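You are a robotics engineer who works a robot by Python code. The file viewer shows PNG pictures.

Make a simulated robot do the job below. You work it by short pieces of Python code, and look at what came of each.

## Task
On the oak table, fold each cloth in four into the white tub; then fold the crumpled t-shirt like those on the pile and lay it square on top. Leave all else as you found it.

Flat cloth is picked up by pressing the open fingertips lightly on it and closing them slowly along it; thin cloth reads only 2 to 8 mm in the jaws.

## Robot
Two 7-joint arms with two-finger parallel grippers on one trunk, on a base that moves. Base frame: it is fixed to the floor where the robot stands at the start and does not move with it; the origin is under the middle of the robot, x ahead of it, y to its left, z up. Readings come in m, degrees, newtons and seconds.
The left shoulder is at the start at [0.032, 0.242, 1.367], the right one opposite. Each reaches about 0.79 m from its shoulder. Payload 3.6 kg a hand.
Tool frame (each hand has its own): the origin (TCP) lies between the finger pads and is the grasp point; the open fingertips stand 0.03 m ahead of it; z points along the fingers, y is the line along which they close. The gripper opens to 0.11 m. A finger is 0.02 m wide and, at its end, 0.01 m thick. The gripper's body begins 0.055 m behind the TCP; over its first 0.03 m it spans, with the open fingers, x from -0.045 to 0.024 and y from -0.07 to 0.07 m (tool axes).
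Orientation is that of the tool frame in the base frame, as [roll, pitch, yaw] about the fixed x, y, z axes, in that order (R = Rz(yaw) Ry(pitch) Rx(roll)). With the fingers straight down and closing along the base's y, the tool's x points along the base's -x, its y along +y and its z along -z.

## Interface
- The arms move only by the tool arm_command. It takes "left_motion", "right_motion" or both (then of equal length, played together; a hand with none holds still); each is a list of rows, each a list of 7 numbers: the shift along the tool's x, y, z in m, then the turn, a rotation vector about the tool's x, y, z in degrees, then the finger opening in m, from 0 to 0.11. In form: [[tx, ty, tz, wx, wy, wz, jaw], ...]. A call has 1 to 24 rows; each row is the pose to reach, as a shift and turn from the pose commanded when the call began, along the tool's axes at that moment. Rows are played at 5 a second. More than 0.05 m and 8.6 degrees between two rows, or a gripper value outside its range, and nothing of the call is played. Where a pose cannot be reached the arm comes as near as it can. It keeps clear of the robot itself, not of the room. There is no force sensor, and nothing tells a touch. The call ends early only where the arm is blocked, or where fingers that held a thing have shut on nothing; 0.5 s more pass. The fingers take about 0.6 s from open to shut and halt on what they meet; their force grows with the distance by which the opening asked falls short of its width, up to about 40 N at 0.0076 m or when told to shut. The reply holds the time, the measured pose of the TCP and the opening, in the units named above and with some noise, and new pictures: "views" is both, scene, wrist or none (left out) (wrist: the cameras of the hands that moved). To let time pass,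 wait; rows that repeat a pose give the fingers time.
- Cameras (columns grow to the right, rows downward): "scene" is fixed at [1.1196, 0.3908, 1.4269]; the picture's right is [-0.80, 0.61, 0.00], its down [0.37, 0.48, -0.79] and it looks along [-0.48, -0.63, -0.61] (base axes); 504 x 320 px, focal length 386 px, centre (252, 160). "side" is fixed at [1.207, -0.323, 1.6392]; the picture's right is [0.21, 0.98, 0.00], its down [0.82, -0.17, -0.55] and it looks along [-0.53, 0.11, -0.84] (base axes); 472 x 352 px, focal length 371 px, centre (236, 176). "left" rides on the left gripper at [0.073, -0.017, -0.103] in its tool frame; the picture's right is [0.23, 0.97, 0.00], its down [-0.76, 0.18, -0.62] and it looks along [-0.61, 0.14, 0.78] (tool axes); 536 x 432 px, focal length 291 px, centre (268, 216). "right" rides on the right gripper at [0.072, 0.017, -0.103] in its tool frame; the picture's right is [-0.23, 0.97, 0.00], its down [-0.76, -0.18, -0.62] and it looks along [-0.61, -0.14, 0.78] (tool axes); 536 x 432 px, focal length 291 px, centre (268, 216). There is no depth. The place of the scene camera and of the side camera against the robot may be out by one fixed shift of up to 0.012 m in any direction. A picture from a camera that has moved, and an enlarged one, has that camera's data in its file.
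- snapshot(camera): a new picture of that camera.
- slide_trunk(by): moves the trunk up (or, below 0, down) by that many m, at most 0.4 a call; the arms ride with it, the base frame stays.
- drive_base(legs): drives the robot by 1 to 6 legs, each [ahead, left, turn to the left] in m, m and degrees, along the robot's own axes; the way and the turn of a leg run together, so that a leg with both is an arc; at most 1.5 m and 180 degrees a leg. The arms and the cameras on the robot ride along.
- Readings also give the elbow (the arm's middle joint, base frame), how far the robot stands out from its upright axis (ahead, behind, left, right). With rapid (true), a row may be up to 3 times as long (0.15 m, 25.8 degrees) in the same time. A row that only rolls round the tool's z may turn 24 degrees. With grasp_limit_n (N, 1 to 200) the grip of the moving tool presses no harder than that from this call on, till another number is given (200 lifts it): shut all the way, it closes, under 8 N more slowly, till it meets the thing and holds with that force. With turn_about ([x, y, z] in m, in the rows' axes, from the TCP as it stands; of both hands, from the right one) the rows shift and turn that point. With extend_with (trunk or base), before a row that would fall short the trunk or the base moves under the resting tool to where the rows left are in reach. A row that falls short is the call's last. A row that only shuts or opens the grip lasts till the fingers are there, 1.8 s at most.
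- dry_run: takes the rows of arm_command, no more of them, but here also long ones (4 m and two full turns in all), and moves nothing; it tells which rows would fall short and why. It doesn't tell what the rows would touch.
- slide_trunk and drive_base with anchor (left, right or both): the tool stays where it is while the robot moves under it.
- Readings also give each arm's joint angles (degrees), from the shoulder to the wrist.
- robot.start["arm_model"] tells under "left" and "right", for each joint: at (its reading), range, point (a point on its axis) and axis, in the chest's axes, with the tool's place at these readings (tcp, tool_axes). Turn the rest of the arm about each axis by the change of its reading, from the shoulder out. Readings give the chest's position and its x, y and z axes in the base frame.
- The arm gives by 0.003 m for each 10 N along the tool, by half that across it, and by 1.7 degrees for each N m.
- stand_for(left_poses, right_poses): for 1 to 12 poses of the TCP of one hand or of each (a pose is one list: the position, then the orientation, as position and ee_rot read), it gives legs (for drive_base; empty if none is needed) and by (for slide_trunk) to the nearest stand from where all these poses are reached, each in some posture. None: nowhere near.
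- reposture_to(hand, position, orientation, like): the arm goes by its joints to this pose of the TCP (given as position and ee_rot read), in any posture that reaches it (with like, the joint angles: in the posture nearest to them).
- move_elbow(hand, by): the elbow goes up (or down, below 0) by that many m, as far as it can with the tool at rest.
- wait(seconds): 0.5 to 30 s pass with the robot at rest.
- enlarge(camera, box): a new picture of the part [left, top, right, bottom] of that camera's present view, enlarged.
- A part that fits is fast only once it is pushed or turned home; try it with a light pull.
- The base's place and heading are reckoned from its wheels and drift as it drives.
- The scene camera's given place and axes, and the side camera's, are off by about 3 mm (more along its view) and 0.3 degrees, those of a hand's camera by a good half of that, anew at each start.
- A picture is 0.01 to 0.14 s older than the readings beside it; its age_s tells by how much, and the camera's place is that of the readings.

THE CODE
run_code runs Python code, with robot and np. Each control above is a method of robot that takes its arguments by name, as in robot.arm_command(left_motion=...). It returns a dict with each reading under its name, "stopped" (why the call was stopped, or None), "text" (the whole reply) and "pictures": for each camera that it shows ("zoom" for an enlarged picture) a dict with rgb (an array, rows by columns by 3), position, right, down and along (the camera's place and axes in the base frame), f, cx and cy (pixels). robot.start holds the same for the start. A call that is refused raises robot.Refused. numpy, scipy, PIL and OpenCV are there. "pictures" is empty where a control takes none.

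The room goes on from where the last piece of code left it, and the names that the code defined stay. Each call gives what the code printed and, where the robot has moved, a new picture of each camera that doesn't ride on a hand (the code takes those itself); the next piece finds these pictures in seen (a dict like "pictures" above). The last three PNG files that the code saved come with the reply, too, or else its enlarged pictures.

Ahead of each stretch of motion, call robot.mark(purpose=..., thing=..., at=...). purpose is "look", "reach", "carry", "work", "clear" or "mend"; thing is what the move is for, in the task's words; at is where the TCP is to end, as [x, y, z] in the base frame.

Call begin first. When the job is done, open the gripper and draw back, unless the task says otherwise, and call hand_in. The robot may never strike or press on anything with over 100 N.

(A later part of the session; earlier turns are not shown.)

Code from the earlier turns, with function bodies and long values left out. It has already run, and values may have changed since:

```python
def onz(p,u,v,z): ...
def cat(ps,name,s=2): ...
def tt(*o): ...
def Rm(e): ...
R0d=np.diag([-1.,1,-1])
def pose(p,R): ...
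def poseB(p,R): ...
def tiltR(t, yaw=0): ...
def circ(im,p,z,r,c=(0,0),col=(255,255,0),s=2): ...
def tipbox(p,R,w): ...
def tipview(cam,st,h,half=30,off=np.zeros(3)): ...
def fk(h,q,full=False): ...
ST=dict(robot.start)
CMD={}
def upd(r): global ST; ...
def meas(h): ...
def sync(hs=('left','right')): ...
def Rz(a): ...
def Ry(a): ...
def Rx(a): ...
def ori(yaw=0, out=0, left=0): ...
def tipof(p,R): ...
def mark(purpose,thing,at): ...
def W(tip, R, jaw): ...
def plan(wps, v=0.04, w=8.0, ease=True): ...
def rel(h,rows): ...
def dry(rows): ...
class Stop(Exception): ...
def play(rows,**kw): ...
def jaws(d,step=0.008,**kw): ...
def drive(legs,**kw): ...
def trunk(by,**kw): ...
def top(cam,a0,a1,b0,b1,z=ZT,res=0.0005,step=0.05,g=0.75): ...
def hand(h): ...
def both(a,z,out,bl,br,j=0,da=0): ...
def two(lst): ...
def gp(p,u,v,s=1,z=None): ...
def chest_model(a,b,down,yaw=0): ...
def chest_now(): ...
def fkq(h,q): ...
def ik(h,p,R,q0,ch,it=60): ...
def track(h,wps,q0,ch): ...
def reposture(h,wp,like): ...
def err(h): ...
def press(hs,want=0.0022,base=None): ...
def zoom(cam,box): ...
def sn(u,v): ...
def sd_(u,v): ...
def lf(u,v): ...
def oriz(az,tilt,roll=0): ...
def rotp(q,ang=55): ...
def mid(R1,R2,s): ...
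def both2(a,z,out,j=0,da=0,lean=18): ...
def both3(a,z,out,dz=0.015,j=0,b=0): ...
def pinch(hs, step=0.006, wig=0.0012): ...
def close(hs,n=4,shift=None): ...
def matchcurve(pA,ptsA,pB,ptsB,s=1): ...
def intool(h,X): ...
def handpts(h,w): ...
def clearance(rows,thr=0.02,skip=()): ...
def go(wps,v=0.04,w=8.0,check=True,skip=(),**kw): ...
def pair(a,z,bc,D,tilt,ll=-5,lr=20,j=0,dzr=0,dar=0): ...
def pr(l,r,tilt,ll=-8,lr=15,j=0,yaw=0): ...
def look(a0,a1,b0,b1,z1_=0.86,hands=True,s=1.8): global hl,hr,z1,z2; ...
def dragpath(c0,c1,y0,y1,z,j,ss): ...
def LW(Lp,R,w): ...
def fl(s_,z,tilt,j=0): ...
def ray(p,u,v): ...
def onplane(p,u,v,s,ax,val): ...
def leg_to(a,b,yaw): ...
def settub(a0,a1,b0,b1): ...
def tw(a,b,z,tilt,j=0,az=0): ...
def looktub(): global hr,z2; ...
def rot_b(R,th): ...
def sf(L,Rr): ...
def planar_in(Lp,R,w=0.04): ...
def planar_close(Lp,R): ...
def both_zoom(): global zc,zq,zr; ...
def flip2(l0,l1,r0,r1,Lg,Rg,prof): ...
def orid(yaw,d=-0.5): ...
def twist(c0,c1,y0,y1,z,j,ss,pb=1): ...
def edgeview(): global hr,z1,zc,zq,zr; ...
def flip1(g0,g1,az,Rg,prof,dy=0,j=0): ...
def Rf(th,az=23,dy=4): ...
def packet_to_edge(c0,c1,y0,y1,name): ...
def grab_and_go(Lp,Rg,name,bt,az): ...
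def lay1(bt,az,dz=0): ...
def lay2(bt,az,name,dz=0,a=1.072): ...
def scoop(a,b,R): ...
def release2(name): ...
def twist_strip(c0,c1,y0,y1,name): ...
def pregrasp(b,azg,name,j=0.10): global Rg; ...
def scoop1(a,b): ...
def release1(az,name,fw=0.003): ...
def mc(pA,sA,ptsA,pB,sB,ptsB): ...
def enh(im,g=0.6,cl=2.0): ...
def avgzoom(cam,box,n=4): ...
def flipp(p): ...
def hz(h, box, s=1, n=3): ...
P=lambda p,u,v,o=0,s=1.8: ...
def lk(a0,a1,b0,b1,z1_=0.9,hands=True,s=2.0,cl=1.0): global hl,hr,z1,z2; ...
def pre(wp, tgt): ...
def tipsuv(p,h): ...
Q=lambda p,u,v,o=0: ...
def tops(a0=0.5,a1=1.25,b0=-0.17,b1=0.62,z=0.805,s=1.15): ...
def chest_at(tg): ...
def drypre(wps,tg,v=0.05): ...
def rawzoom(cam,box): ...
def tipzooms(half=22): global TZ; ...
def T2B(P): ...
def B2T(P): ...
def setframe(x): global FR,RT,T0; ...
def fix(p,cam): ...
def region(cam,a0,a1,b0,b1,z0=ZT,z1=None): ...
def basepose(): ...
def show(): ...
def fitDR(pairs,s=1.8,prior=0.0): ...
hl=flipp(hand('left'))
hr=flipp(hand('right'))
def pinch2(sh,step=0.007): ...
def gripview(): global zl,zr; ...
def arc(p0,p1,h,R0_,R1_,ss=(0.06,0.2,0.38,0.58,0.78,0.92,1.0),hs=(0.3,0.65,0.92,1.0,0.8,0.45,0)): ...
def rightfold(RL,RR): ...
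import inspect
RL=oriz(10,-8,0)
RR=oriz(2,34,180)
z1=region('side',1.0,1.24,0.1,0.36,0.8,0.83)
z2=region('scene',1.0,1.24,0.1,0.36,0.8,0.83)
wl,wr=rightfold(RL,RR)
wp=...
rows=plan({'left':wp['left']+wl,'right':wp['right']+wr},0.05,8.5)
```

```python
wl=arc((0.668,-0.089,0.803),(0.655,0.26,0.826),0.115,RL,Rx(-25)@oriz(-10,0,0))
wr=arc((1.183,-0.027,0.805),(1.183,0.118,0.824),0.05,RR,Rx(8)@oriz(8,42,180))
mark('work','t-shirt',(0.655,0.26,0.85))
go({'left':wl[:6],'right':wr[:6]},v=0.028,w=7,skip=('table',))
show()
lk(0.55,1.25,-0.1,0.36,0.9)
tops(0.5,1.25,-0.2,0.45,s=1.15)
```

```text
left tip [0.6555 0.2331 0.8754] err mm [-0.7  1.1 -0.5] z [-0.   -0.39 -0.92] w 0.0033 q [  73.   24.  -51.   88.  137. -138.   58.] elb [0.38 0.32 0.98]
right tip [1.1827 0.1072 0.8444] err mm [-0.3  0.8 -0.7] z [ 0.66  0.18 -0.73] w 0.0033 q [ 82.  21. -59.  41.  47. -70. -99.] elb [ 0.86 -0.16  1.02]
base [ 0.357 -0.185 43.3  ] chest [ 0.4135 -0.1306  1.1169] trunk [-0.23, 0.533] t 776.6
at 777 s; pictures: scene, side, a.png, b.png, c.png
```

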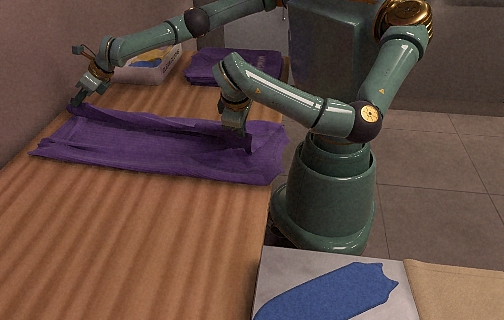

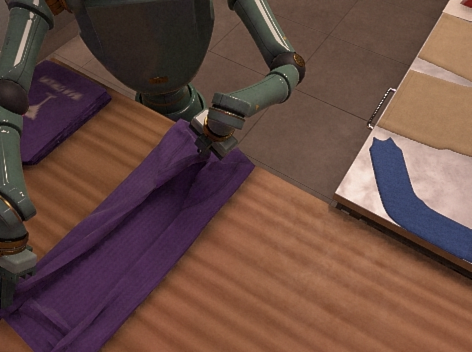

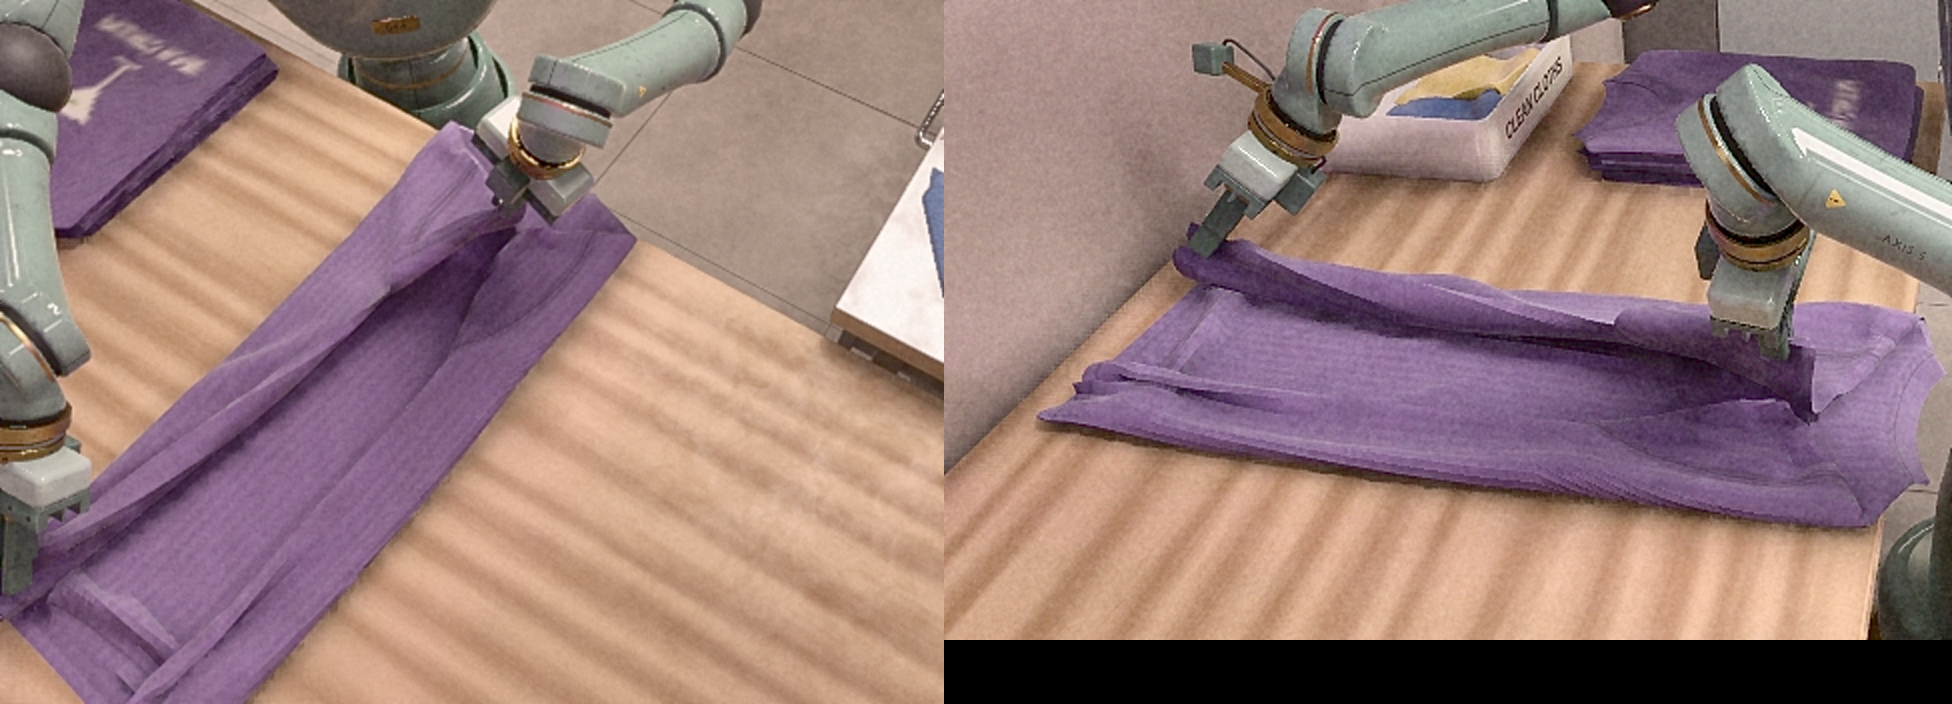

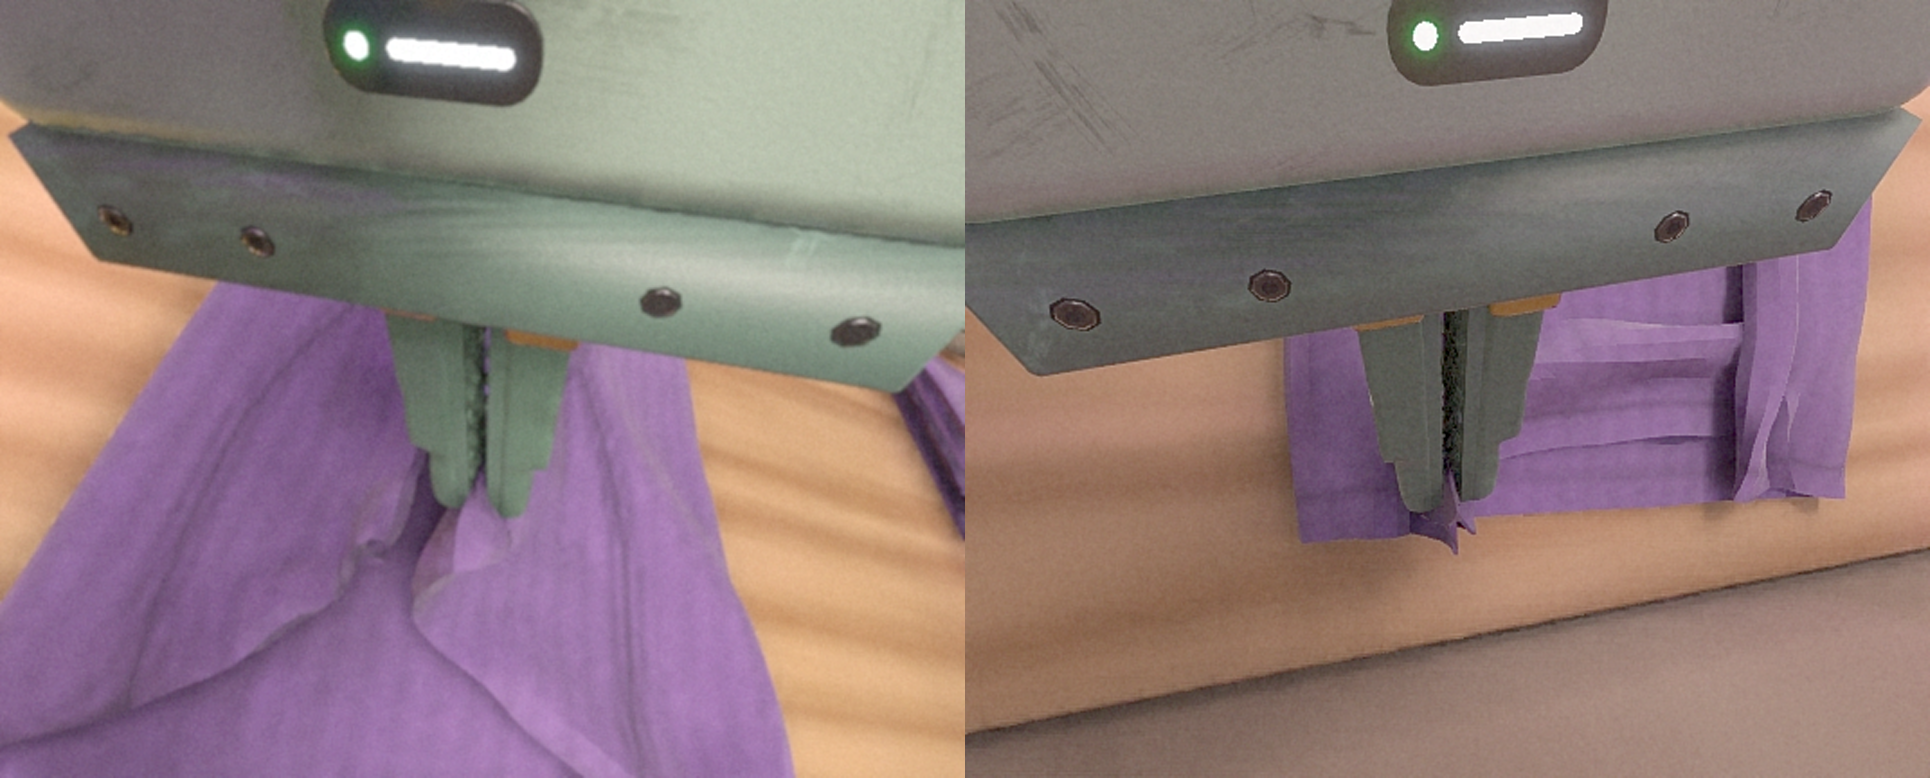

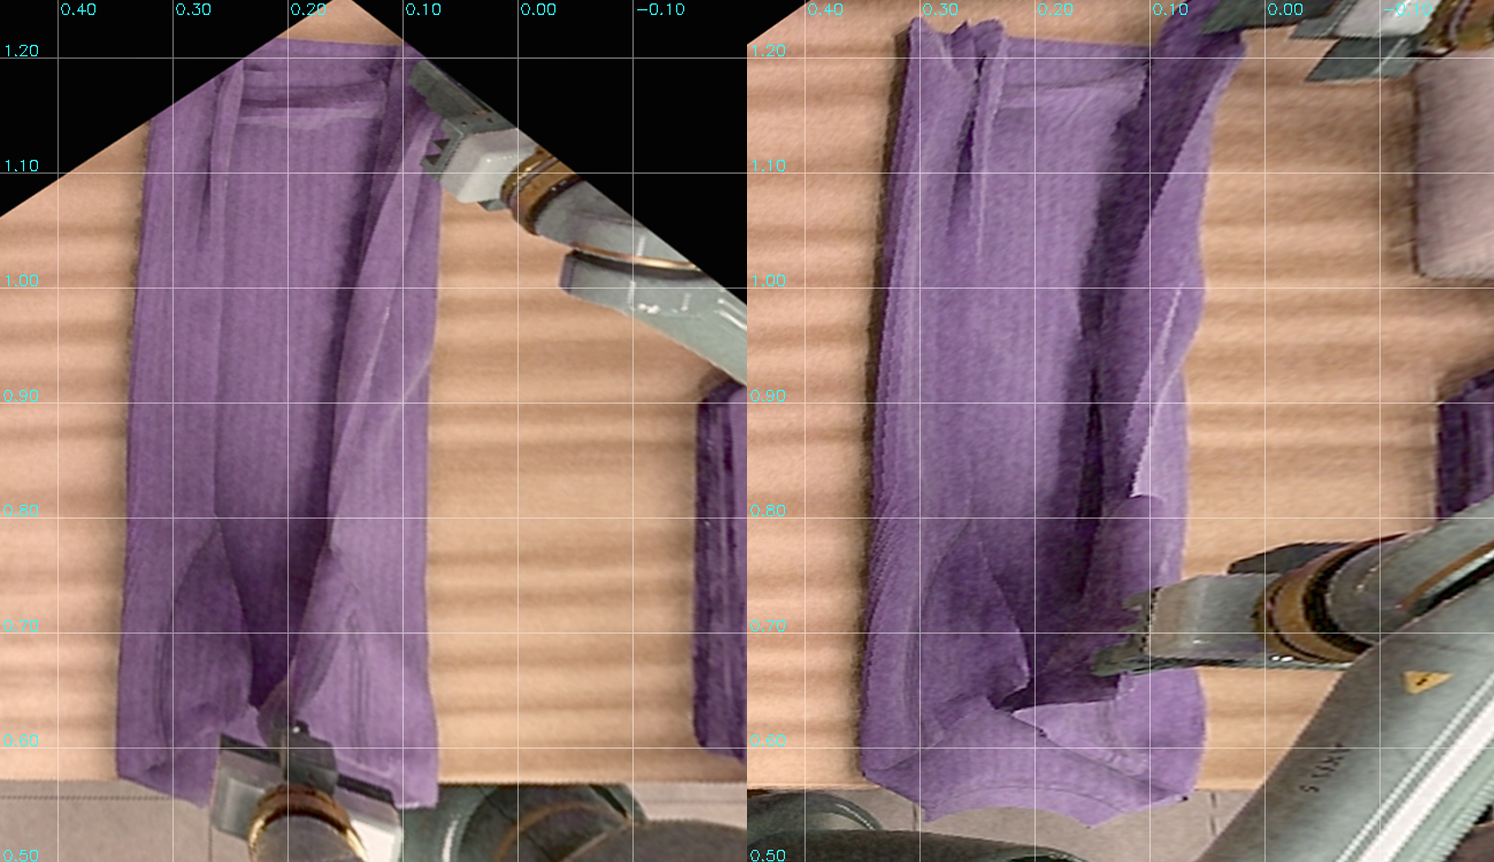

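```python
lk(0.56,0.95,0.05,0.3,0.88,hands=False,cl=2.0)
z3=region('side',0.9,1.22,0.03,0.2,0.8,0.86);z4=region('scene',0.9,1.22,0.03,0.2,0.8,0.86)
cat([enh(z3['rgb'],0.55,2),enh(z4['rgb'],0.6,2)],'b.png',2)
```

```text
at 777 s; pictures: a.png, b.png
```

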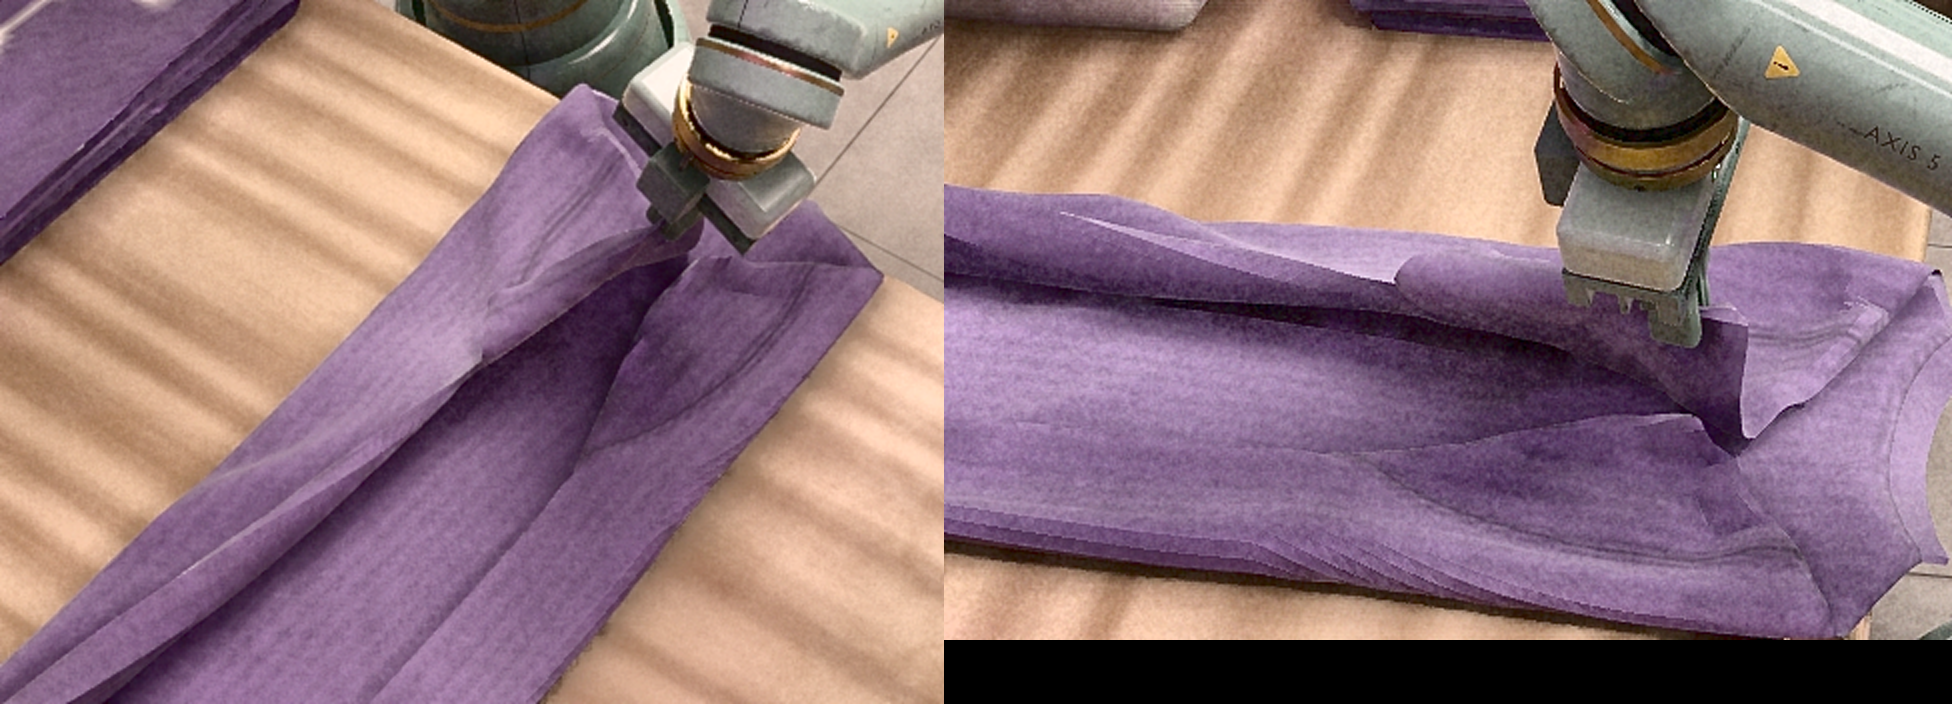

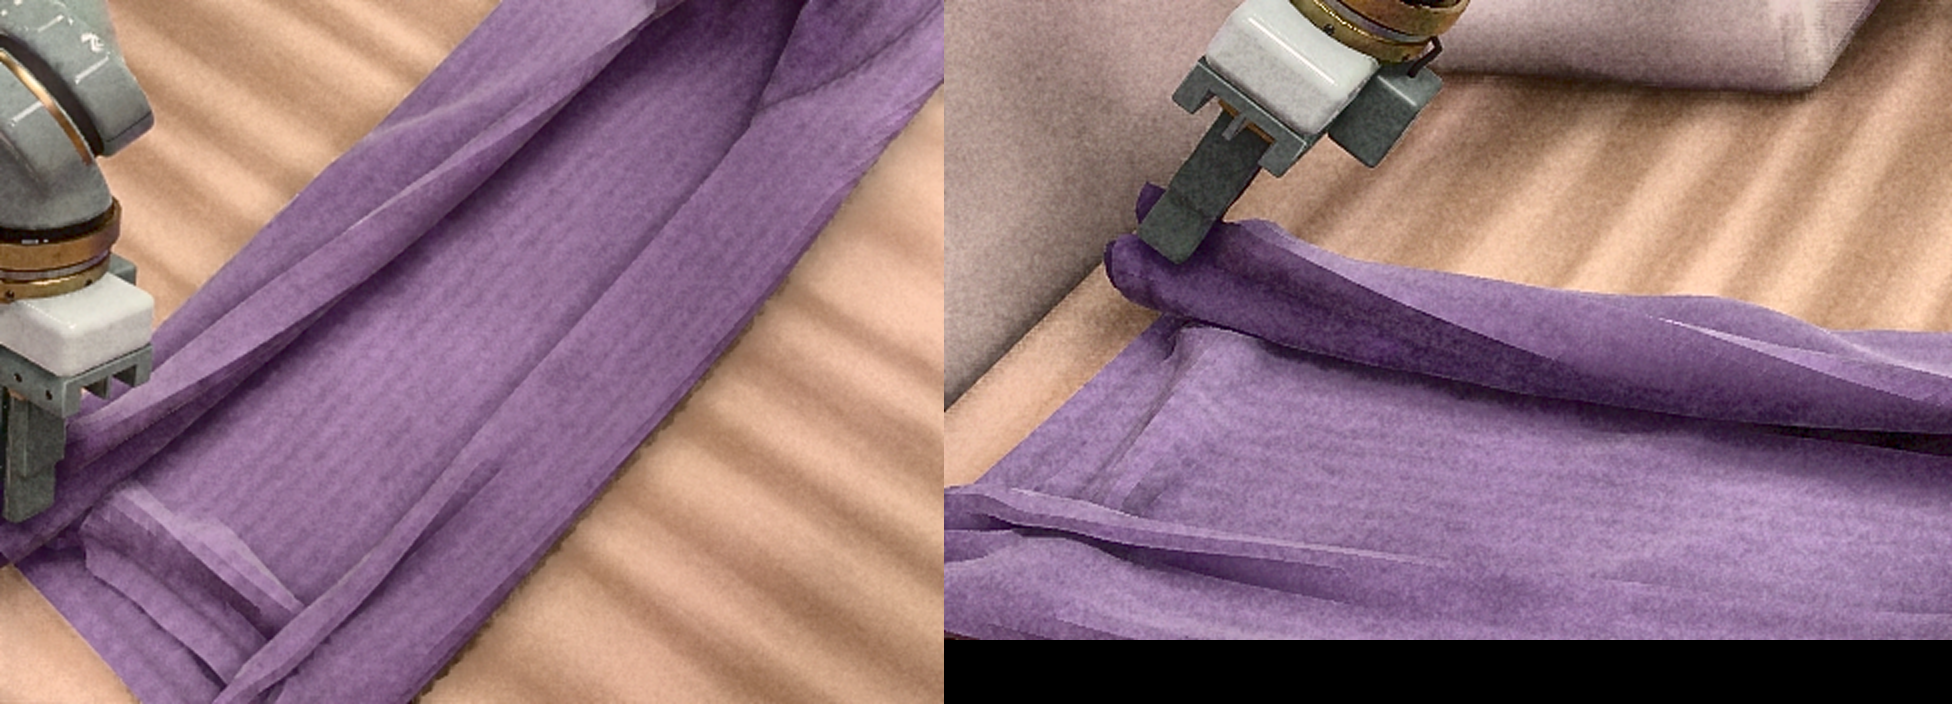

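```python
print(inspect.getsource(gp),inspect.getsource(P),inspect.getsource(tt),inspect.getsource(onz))
print('hem fold corner',[np.round(onz(hr,(1298-965)/1.8,542/1.8,z),3) for z in (0.81,0.82)])
print('fold further',[np.round(onz(hr,(1285-965)/1.8,345/1.8,z),3) for z in (0.81,0.82)])
print('left corner',[np.round(onz(hr,(1845-965)/1.8,497/1.8,z),3) for z in (0.81,0.82)])
for u,v in ((688,370),(725,570),(790,770)): print('fold hl',np.round(onz(hl,u/1.8,v/1.8,0.812),3))
for u,v in ((210,290),(100,460),(0,600)): print('lfold hl',np.round(onz(hl,u/1.8,v/1.8,0.812),3))
for u,v in ((415,615),(500,690),(600,760),(375,545)): print('top edge hl',np.round(onz(hl,u/1.8,v/1.8,0.818),3))
for R_ in (Rx(0)@oriz(8,44,180),Rx(-8)@oriz(12,48,180),Rx(8)@oriz(8,42,180)):
    print(dry(plan({'right':[W((1.186,0.13,0.826),R_,0)]},0.05,8)))
```

```text
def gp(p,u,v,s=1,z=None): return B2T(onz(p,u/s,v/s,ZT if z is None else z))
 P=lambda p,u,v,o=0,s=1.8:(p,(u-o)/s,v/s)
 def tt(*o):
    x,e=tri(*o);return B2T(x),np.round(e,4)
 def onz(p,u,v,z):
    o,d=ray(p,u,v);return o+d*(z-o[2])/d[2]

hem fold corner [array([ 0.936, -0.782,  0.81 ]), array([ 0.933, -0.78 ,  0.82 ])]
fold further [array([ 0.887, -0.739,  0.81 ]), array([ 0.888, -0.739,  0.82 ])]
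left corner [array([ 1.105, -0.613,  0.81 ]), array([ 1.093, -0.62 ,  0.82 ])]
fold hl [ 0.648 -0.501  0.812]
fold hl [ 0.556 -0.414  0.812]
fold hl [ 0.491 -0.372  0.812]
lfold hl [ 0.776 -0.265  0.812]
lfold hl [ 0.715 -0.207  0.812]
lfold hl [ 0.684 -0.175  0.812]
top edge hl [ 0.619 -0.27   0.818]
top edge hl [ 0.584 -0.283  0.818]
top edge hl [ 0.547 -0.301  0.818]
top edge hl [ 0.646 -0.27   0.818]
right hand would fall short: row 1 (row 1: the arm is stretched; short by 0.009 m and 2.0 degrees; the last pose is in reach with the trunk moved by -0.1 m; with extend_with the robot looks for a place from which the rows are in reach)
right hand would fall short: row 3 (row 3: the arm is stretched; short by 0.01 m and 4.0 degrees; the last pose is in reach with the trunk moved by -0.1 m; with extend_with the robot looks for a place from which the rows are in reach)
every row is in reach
at 777 s; pictures: scene, side
```

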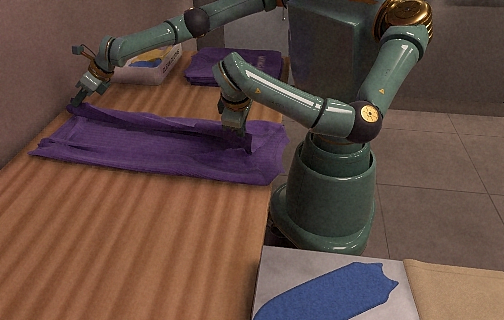

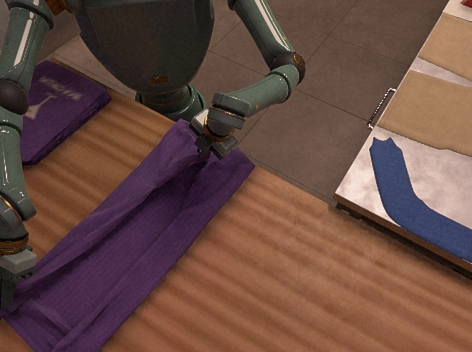

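```python
print('hem fold corner',[np.round(gp(hr,1298-965,542,1.8,z),3) for z in (0.81,0.82)])
print('fold further',[np.round(gp(hr,1285-965,345,1.8,z),3) for z in (0.81,0.82)])
print('left corner',[np.round(gp(hr,1845-965,497,1.8,z),3) for z in (0.81,0.82)])
for u,v in ((688,370),(725,570),(790,770)): print('fold hl',np.round(gp(hl,u,v,1.8,0.812),3))
for u,v in ((210,290),(100,460),(0,600)): print('lfold hl',np.round(gp(hl,u,v,1.8,0.812),3))
for u,v in ((415,615),(500,690),(600,760),(375,545)): print('top edge hl',np.round(gp(hl,u,v,1.8,0.818),3))
```

```text
hem fold corner [array([1.207, 0.064, 0.81 ]), array([1.204, 0.064, 0.82 ])]
fold further [array([1.142, 0.063, 0.81 ]), array([1.143, 0.063, 0.82 ])]
left corner [array([1.219, 0.303, 0.81 ]), array([1.215, 0.29 , 0.82 ])]
fold hl [0.805 0.08  0.812]
fold hl [0.678 0.083 0.812]
fold hl [0.602 0.07  0.812]
lfold hl [0.742 0.341 0.812]
lfold hl [0.658 0.342 0.812]
lfold hl [0.613 0.345 0.812]
top edge hl [0.629 0.232 0.818]
top edge hl [0.611 0.199 0.818]
top edge hl [0.596 0.161 0.818]
top edge hl [0.649 0.25  0.818]
at 777 s; pictures: none, as the robot has not moved
```

```python
RLe=Rx(-40)@oriz(-14,0,0);RRe=Rx(4)@oriz(8,42,180)
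mark('work','t-shirt',(0.69,0.29,0.855))
wp={'left':[W((0.678,0.255,0.857),mid(CMD['left'][1],RLe,0.5),0),W((0.69,0.277,0.832),RLe,0)],'right':[W((1.182,0.108,0.833),mid(CMD['right'][1],RRe,0.5),0),W((1.182,0.112,0.822),RRe,0)]}
go(wp,v=0.018,w=6,skip=('table',))
show()
lk(0.55,1.25,-0.0,0.36,0.86)
tops(0.5,1.25,-0.2,0.45,z=0.81,s=1.15)
```

```text
left tip [0.6905 0.2777 0.8314] err mm [ 0.4  0.8 -0.7] z [ 0.   -0.65 -0.76] w 0.0033 q [  74.   13.  -42.   48.  138. -143.   29.] elb [0.43 0.29 0.98]
right tip [1.182  0.1125 0.8209] err mm [-0.   0.5 -1.1] z [ 0.66  0.15 -0.73] w 0.0033 q [  83.   16.  -60.   31.   45.  -65. -102.] elb [ 0.85 -0.14  1.02]
base [ 0.357 -0.185 43.3  ] chest [ 0.4137 -0.1304  1.1168] trunk [-0.23, 0.533] t 778.6
at 779 s; pictures: scene, side, a.png, b.png, c.png
```

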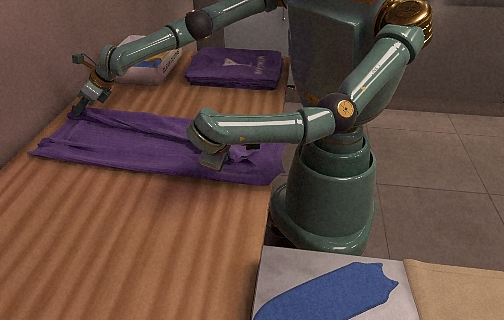

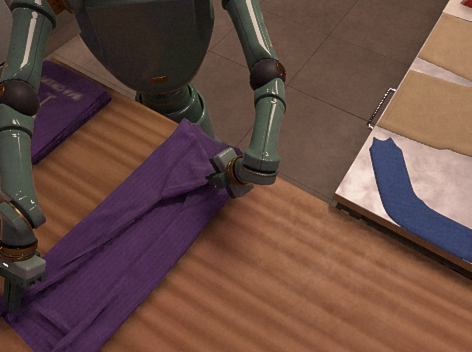

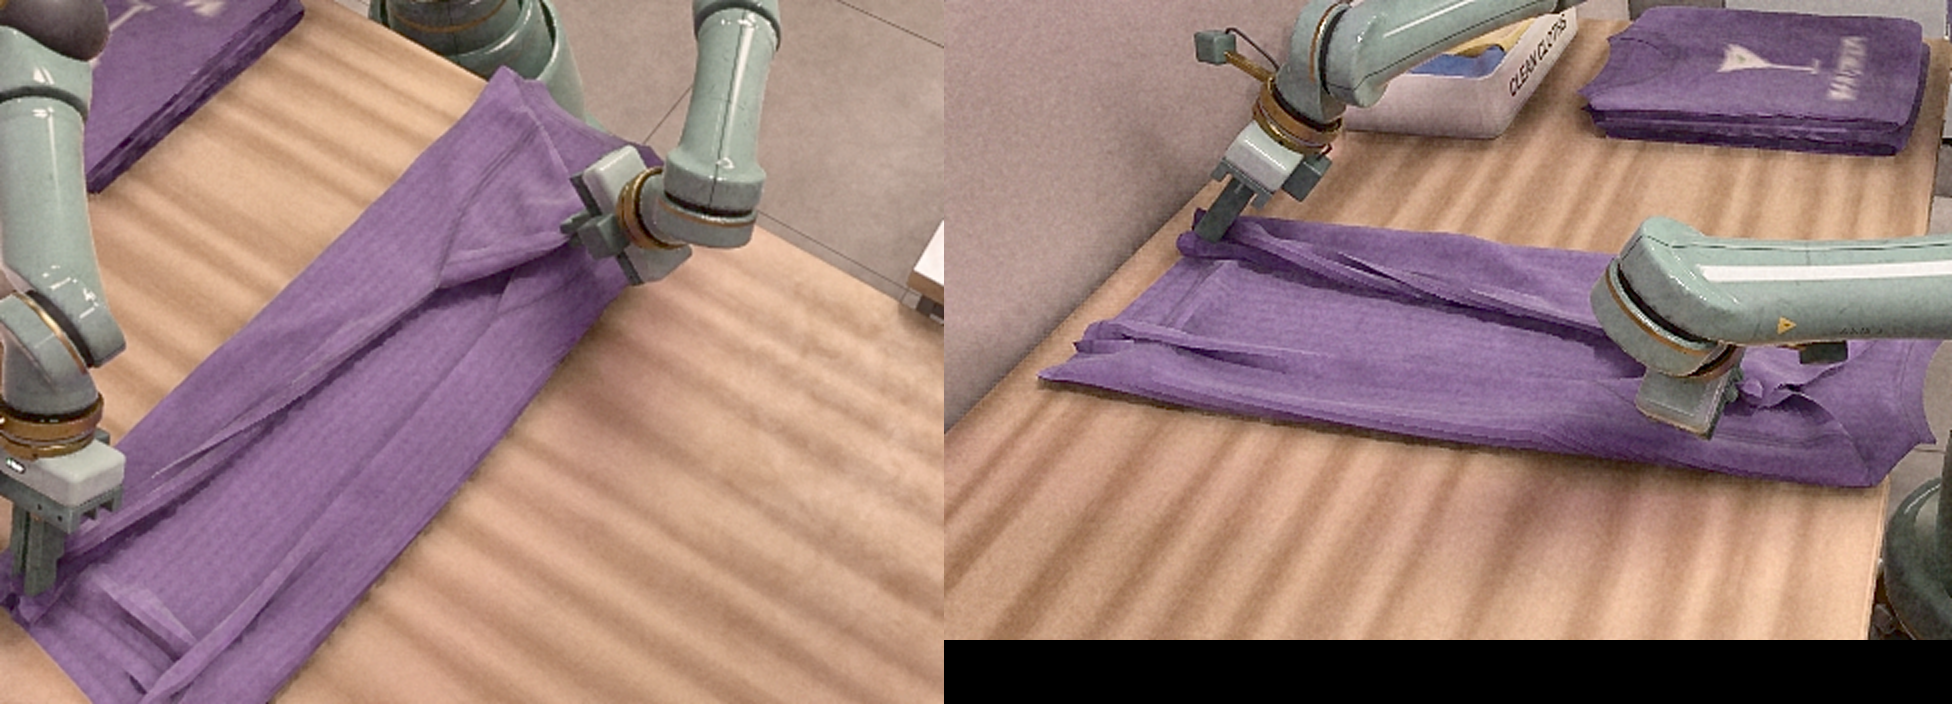

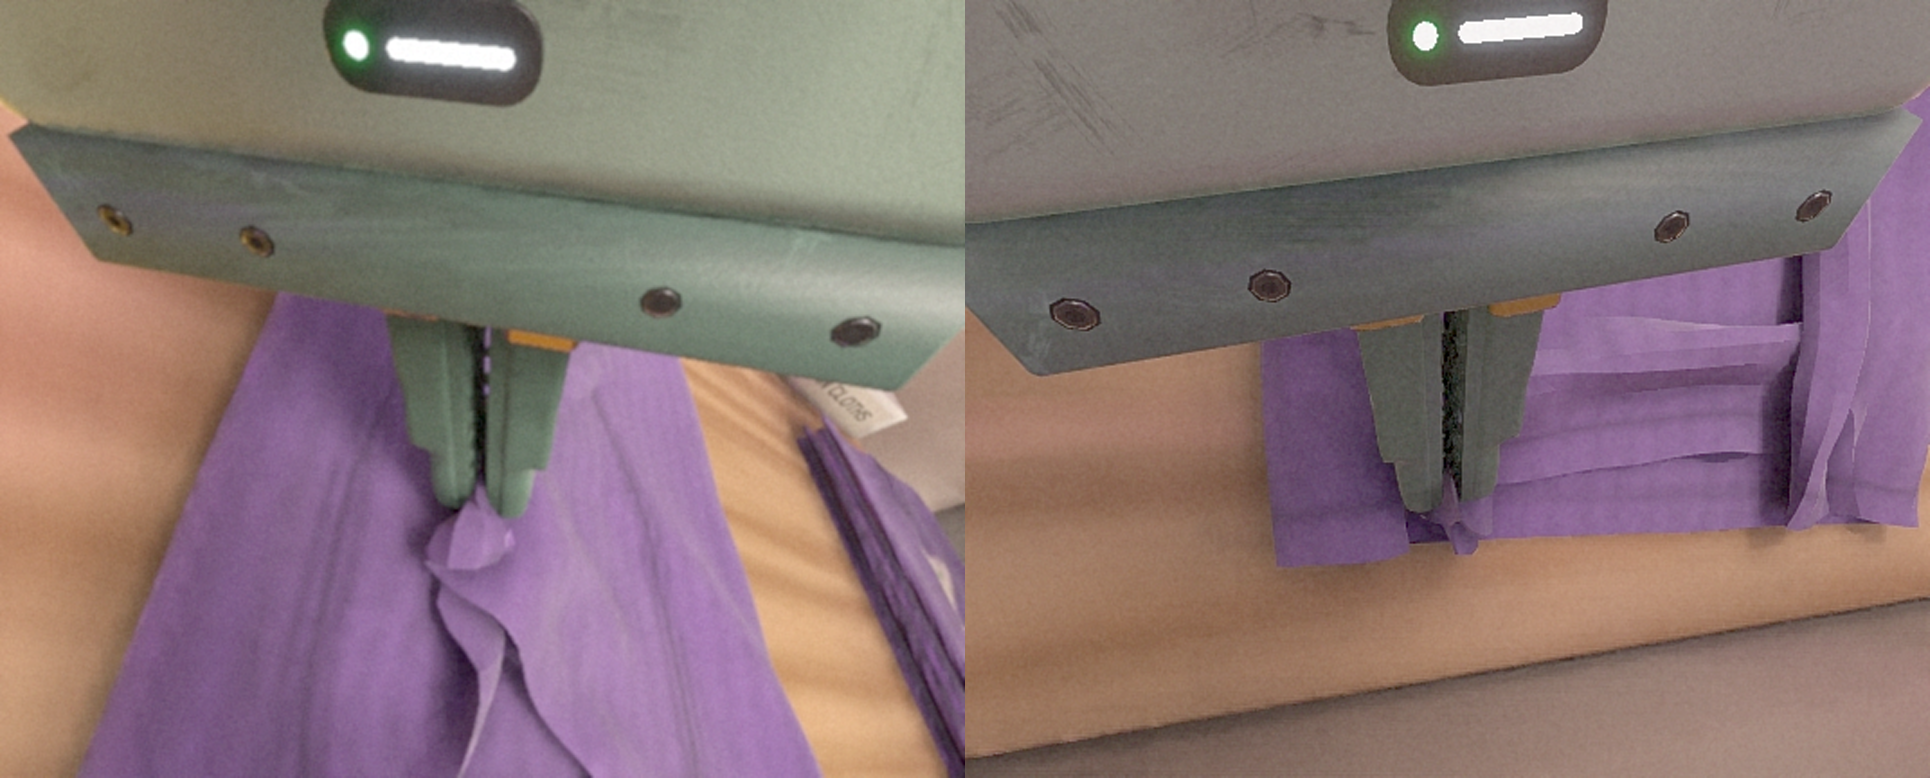

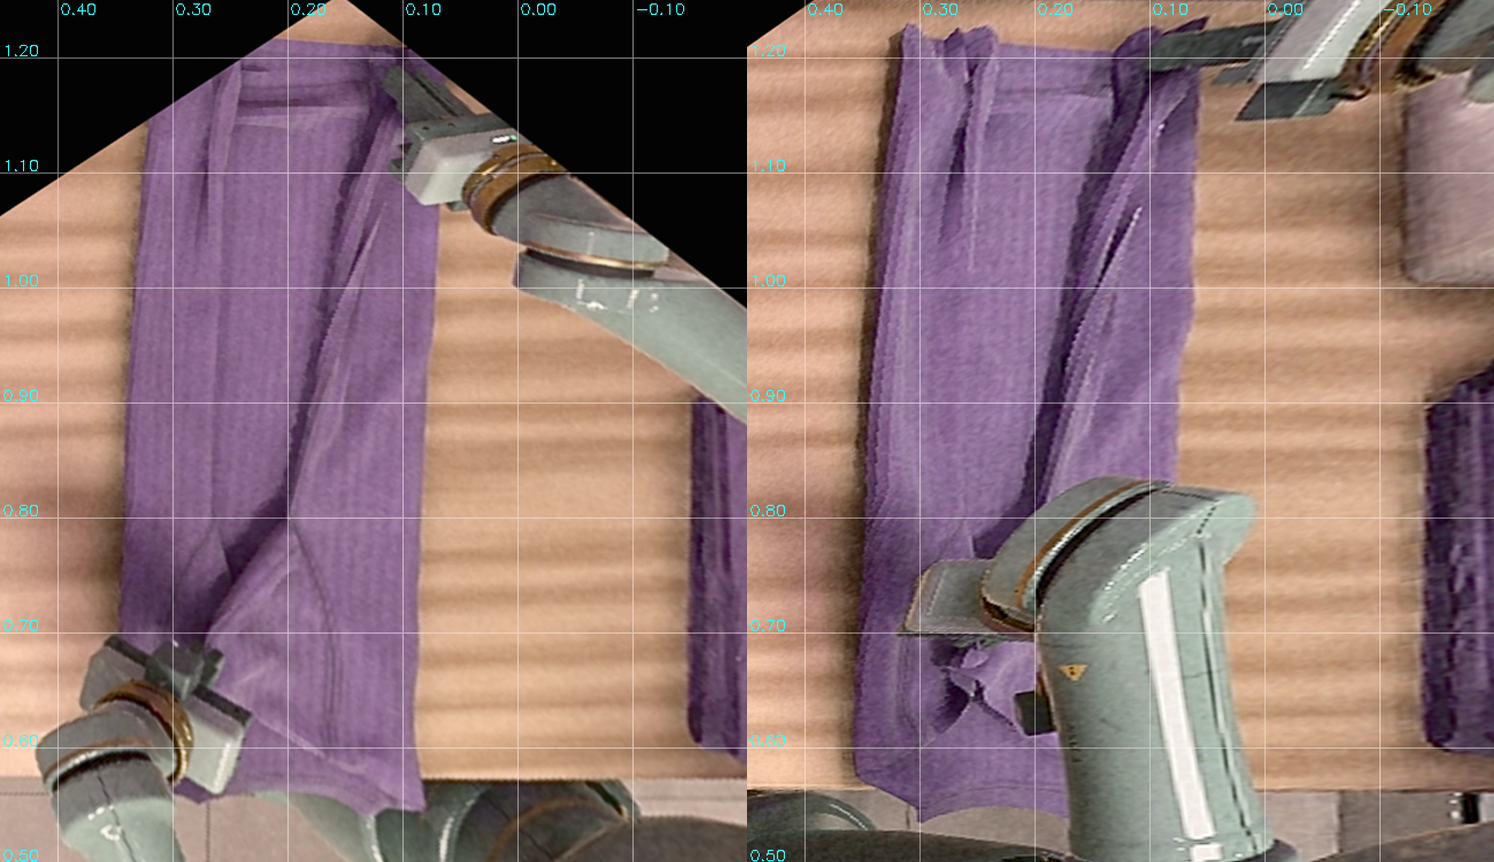

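```python
def hO(h,out,inw,roll):
    # fingers lean 'out' toward +a and 'inw' toward the other hand; roll 0 = camera far side, grows with camera going inward
    s=1 if h=='right' else -1
    d=np.array([np.tan(np.radians(out)),s*np.tan(np.radians(inw)),-1]);d/=np.linalg.norm(d)
    az=np.degrees(np.arctan2(d[1],d[0]));t=np.degrees(np.arccos(-d[2]))
    return Rz(az)@Ry(-t)@Rz(-az)@Rz(180+s*roll)@R0d
tg=(0.35,0.19,0);ch=chest_at(tg);ch2=chest_at((0.25,0.2,0));print(ch[0])
bc=lambda a:0.216-0.05*(a-0.54)
for h,s in (('right',1),('left',-1)):
    q0=ST[h+'_joint angles']
    seq=[((1.16,0.88),44,14,14),((1.187,0.806),44,14,14),((1.12,0.88),42,25,35),((1.04,0.96),40,35,60),((0.94,1.06),35,40,85)]
    wps=[W((a,bc(a)-s*0.105,z),hO(h,o,i,r),0) for (a,z),o,i,r in seq]
    # from the present posture
    p0=pre(wps[0],tg);path=plan({h:[p0]},0.04,8)[h]
    q=np.array(q0,float)
    for p,R,j in path: q,e,el=ik(h,p,R,q,chest_now())
    print(h,'start',np.round(q),e)
    for p,R,j in wps:
        q,e,el=ik(h,p,R,q,ch);print('  ',np.round(tipof(p,R),3),np.round(q),'err %.3f'%e,'elb',np.round(el,2))
    seq=[((0.84,1.06),35,40,85),((0.75,0.98),25,40,110),((0.67,0.9),15,35,135),((0.605,0.835),5,30,150)]
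    for (a,z),o,i,r in seq:
        p,R,j=W((a,bc(a)-s*0.105,z),hO(h,o,i,r),0)
        q,e,el=ik(h,p,R,q,ch2);print('  ',np.round(tipof(p,R),3),np.round(q),'err %.3f'%e,'elb',np.round(el,2))
```

```text
[0.4291 0.1909 1.1168]
right start [  84.   11.  -62.   47.   62.  -60. -143.] 5.070893837090695e-05
   [1.16 0.08 0.88] [  84.   11.  -62.   47.   62.  -60. -143.] err 0.000 elb [ 0.75 -0.08  1.03]
   [1.187 0.079 0.806] [  87.   -5.  -94.    6.  104.  -36. -172.] err 0.028 elb [ 0.75 -0.04  1.03]
   [1.12  0.082 0.88 ] [  99.   23.  -99.   63.   87.  -41. -156.] err 0.000 elb [ 0.74 -0.15  1.09]
   [1.04  0.086 0.96 ] [ 108.   38.  -98.   89.   93.  -45. -171.] err 0.000 elb [ 0.71 -0.22  1.13]
   [0.94  0.091 1.06 ] [  71.   23.  -24.  108.  103. -119. -172.] err 0.000 elb [ 0.71 -0.16  0.98]
   [0.84  0.096 1.06 ] [  70.   23.  -22.  108.  104. -121. -172.] err 0.000 elb [ 0.61 -0.15  0.98]
   [0.75 0.1  0.98] [  49.    8.   -7.  125.  125. -160. -171.] err 0.000 elb [ 0.55 -0.08  0.88]
   [0.67  0.105 0.9  ] [  41.   17.  -19.  139.  135. -164. -172.] err 0.040 elb [ 0.52 -0.13  0.86]
   [0.605 0.108 0.835] [  40.   22.  -34.  144.  135. -164. -172.] err 0.068 elb [ 0.51 -0.14  0.86]
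left start [  84.    9.  -62.   46.   61.  -60. -142.] 5.769440854076e-05
   [1.16 0.29 0.88] [  84.    9.  -62.   46.   61.  -60. -142.] err 0.000 elb [0.75 0.46 1.03]
   [1.187 0.289 0.806] [  87.   -6.  -96.    7.  104.  -35. -172.] err 0.030 elb [0.75 0.42 1.04]
   [1.12  0.292 0.88 ] [ 100.   22. -101.   63.   87.  -40. -154.] err 0.000 elb [0.75 0.52 1.09]
   [1.04  0.296 0.96 ] [ 109.   38. -100.   89.   94.  -43. -171.] err 0.000 elb [0.71 0.6  1.14]
   [0.94  0.301 1.06 ] [  70.   22.  -21.  108.  104. -123. -172.] err 0.000 elb [0.71 0.54 0.98]
   [0.84  0.306 1.06 ] [  70.   22.  -21.  108.  104. -123. -172.] err 0.000 elb [0.61 0.55 0.98]
   [0.75 0.31 0.98] [  49.    9.   -5.  125.  127. -161. -171.] err 0.000 elb [0.55 0.49 0.88]
   [0.67  0.314 0.9  ] [  41.   20.  -16.  140.  138. -164. -172.] err 0.044 elb [0.51 0.54 0.87]
   [0.605 0.318 0.835] [  40.   25.  -31.  144.  139. -164. -172.] err 0.076 elb [0.5  0.56 0.87]
at 779 s; pictures: none, as the robot has not moved
```

```python
Rd=oriz(-3,0,0)
mark('clear','t-shirt',(0.635,0.215,0.89))
RRa=CMD['right'][1]
wp={'left':[W((0.69,0.279,0.831),RLe,0.022),W((0.69,0.29,0.848),Rx(-34)@oriz(-12,0,0),0.04),W((0.665,0.262,0.872),Rx(-16)@oriz(-8,0,0),0.075),W((0.632,0.215,0.858),Rd,0.11)],
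    'right':[W((1.182,0.113,0.822),RRa,0.022),W((1.175,0.114,0.84),RRa,0.04),W((1.15,0.11,0.875),RRa,0.04),W((1.11,0.1,0.9),oriz(8,40,160),0.04)]}
go(wp,v=[0.01,0.012,0.025,0.03],w=8,skip=('table',))
show()
lk(0.52,1.25,-0.0,0.36,0.86)
tops(0.5,1.25,-0.2,0.45,z=0.81,s=1.15)
```

```text
left tip [0.6314 0.2156 0.8568] err mm [-0.7  0.6 -1.2] z [ 0.  0. -1.] w 0.1099 q [  76.   27.  -64.  108.  124. -139.   79.] elb [0.38 0.33 0.99]
right tip [1.1097 0.1007 0.8991] err mm [-0.3  0.8 -1. ] z [ 0.64  0.09 -0.76] w 0.0403 q [  79.   25.  -52.   67.   55. -105.  -64.] elb [ 0.87 -0.18  1.01]
base [ 0.357 -0.185 43.3  ] chest [ 0.4138 -0.1304  1.1164] trunk [-0.23, 0.533] t 781.1
at 781 s; pictures: scene, side, a.png, b.png, c.png
```

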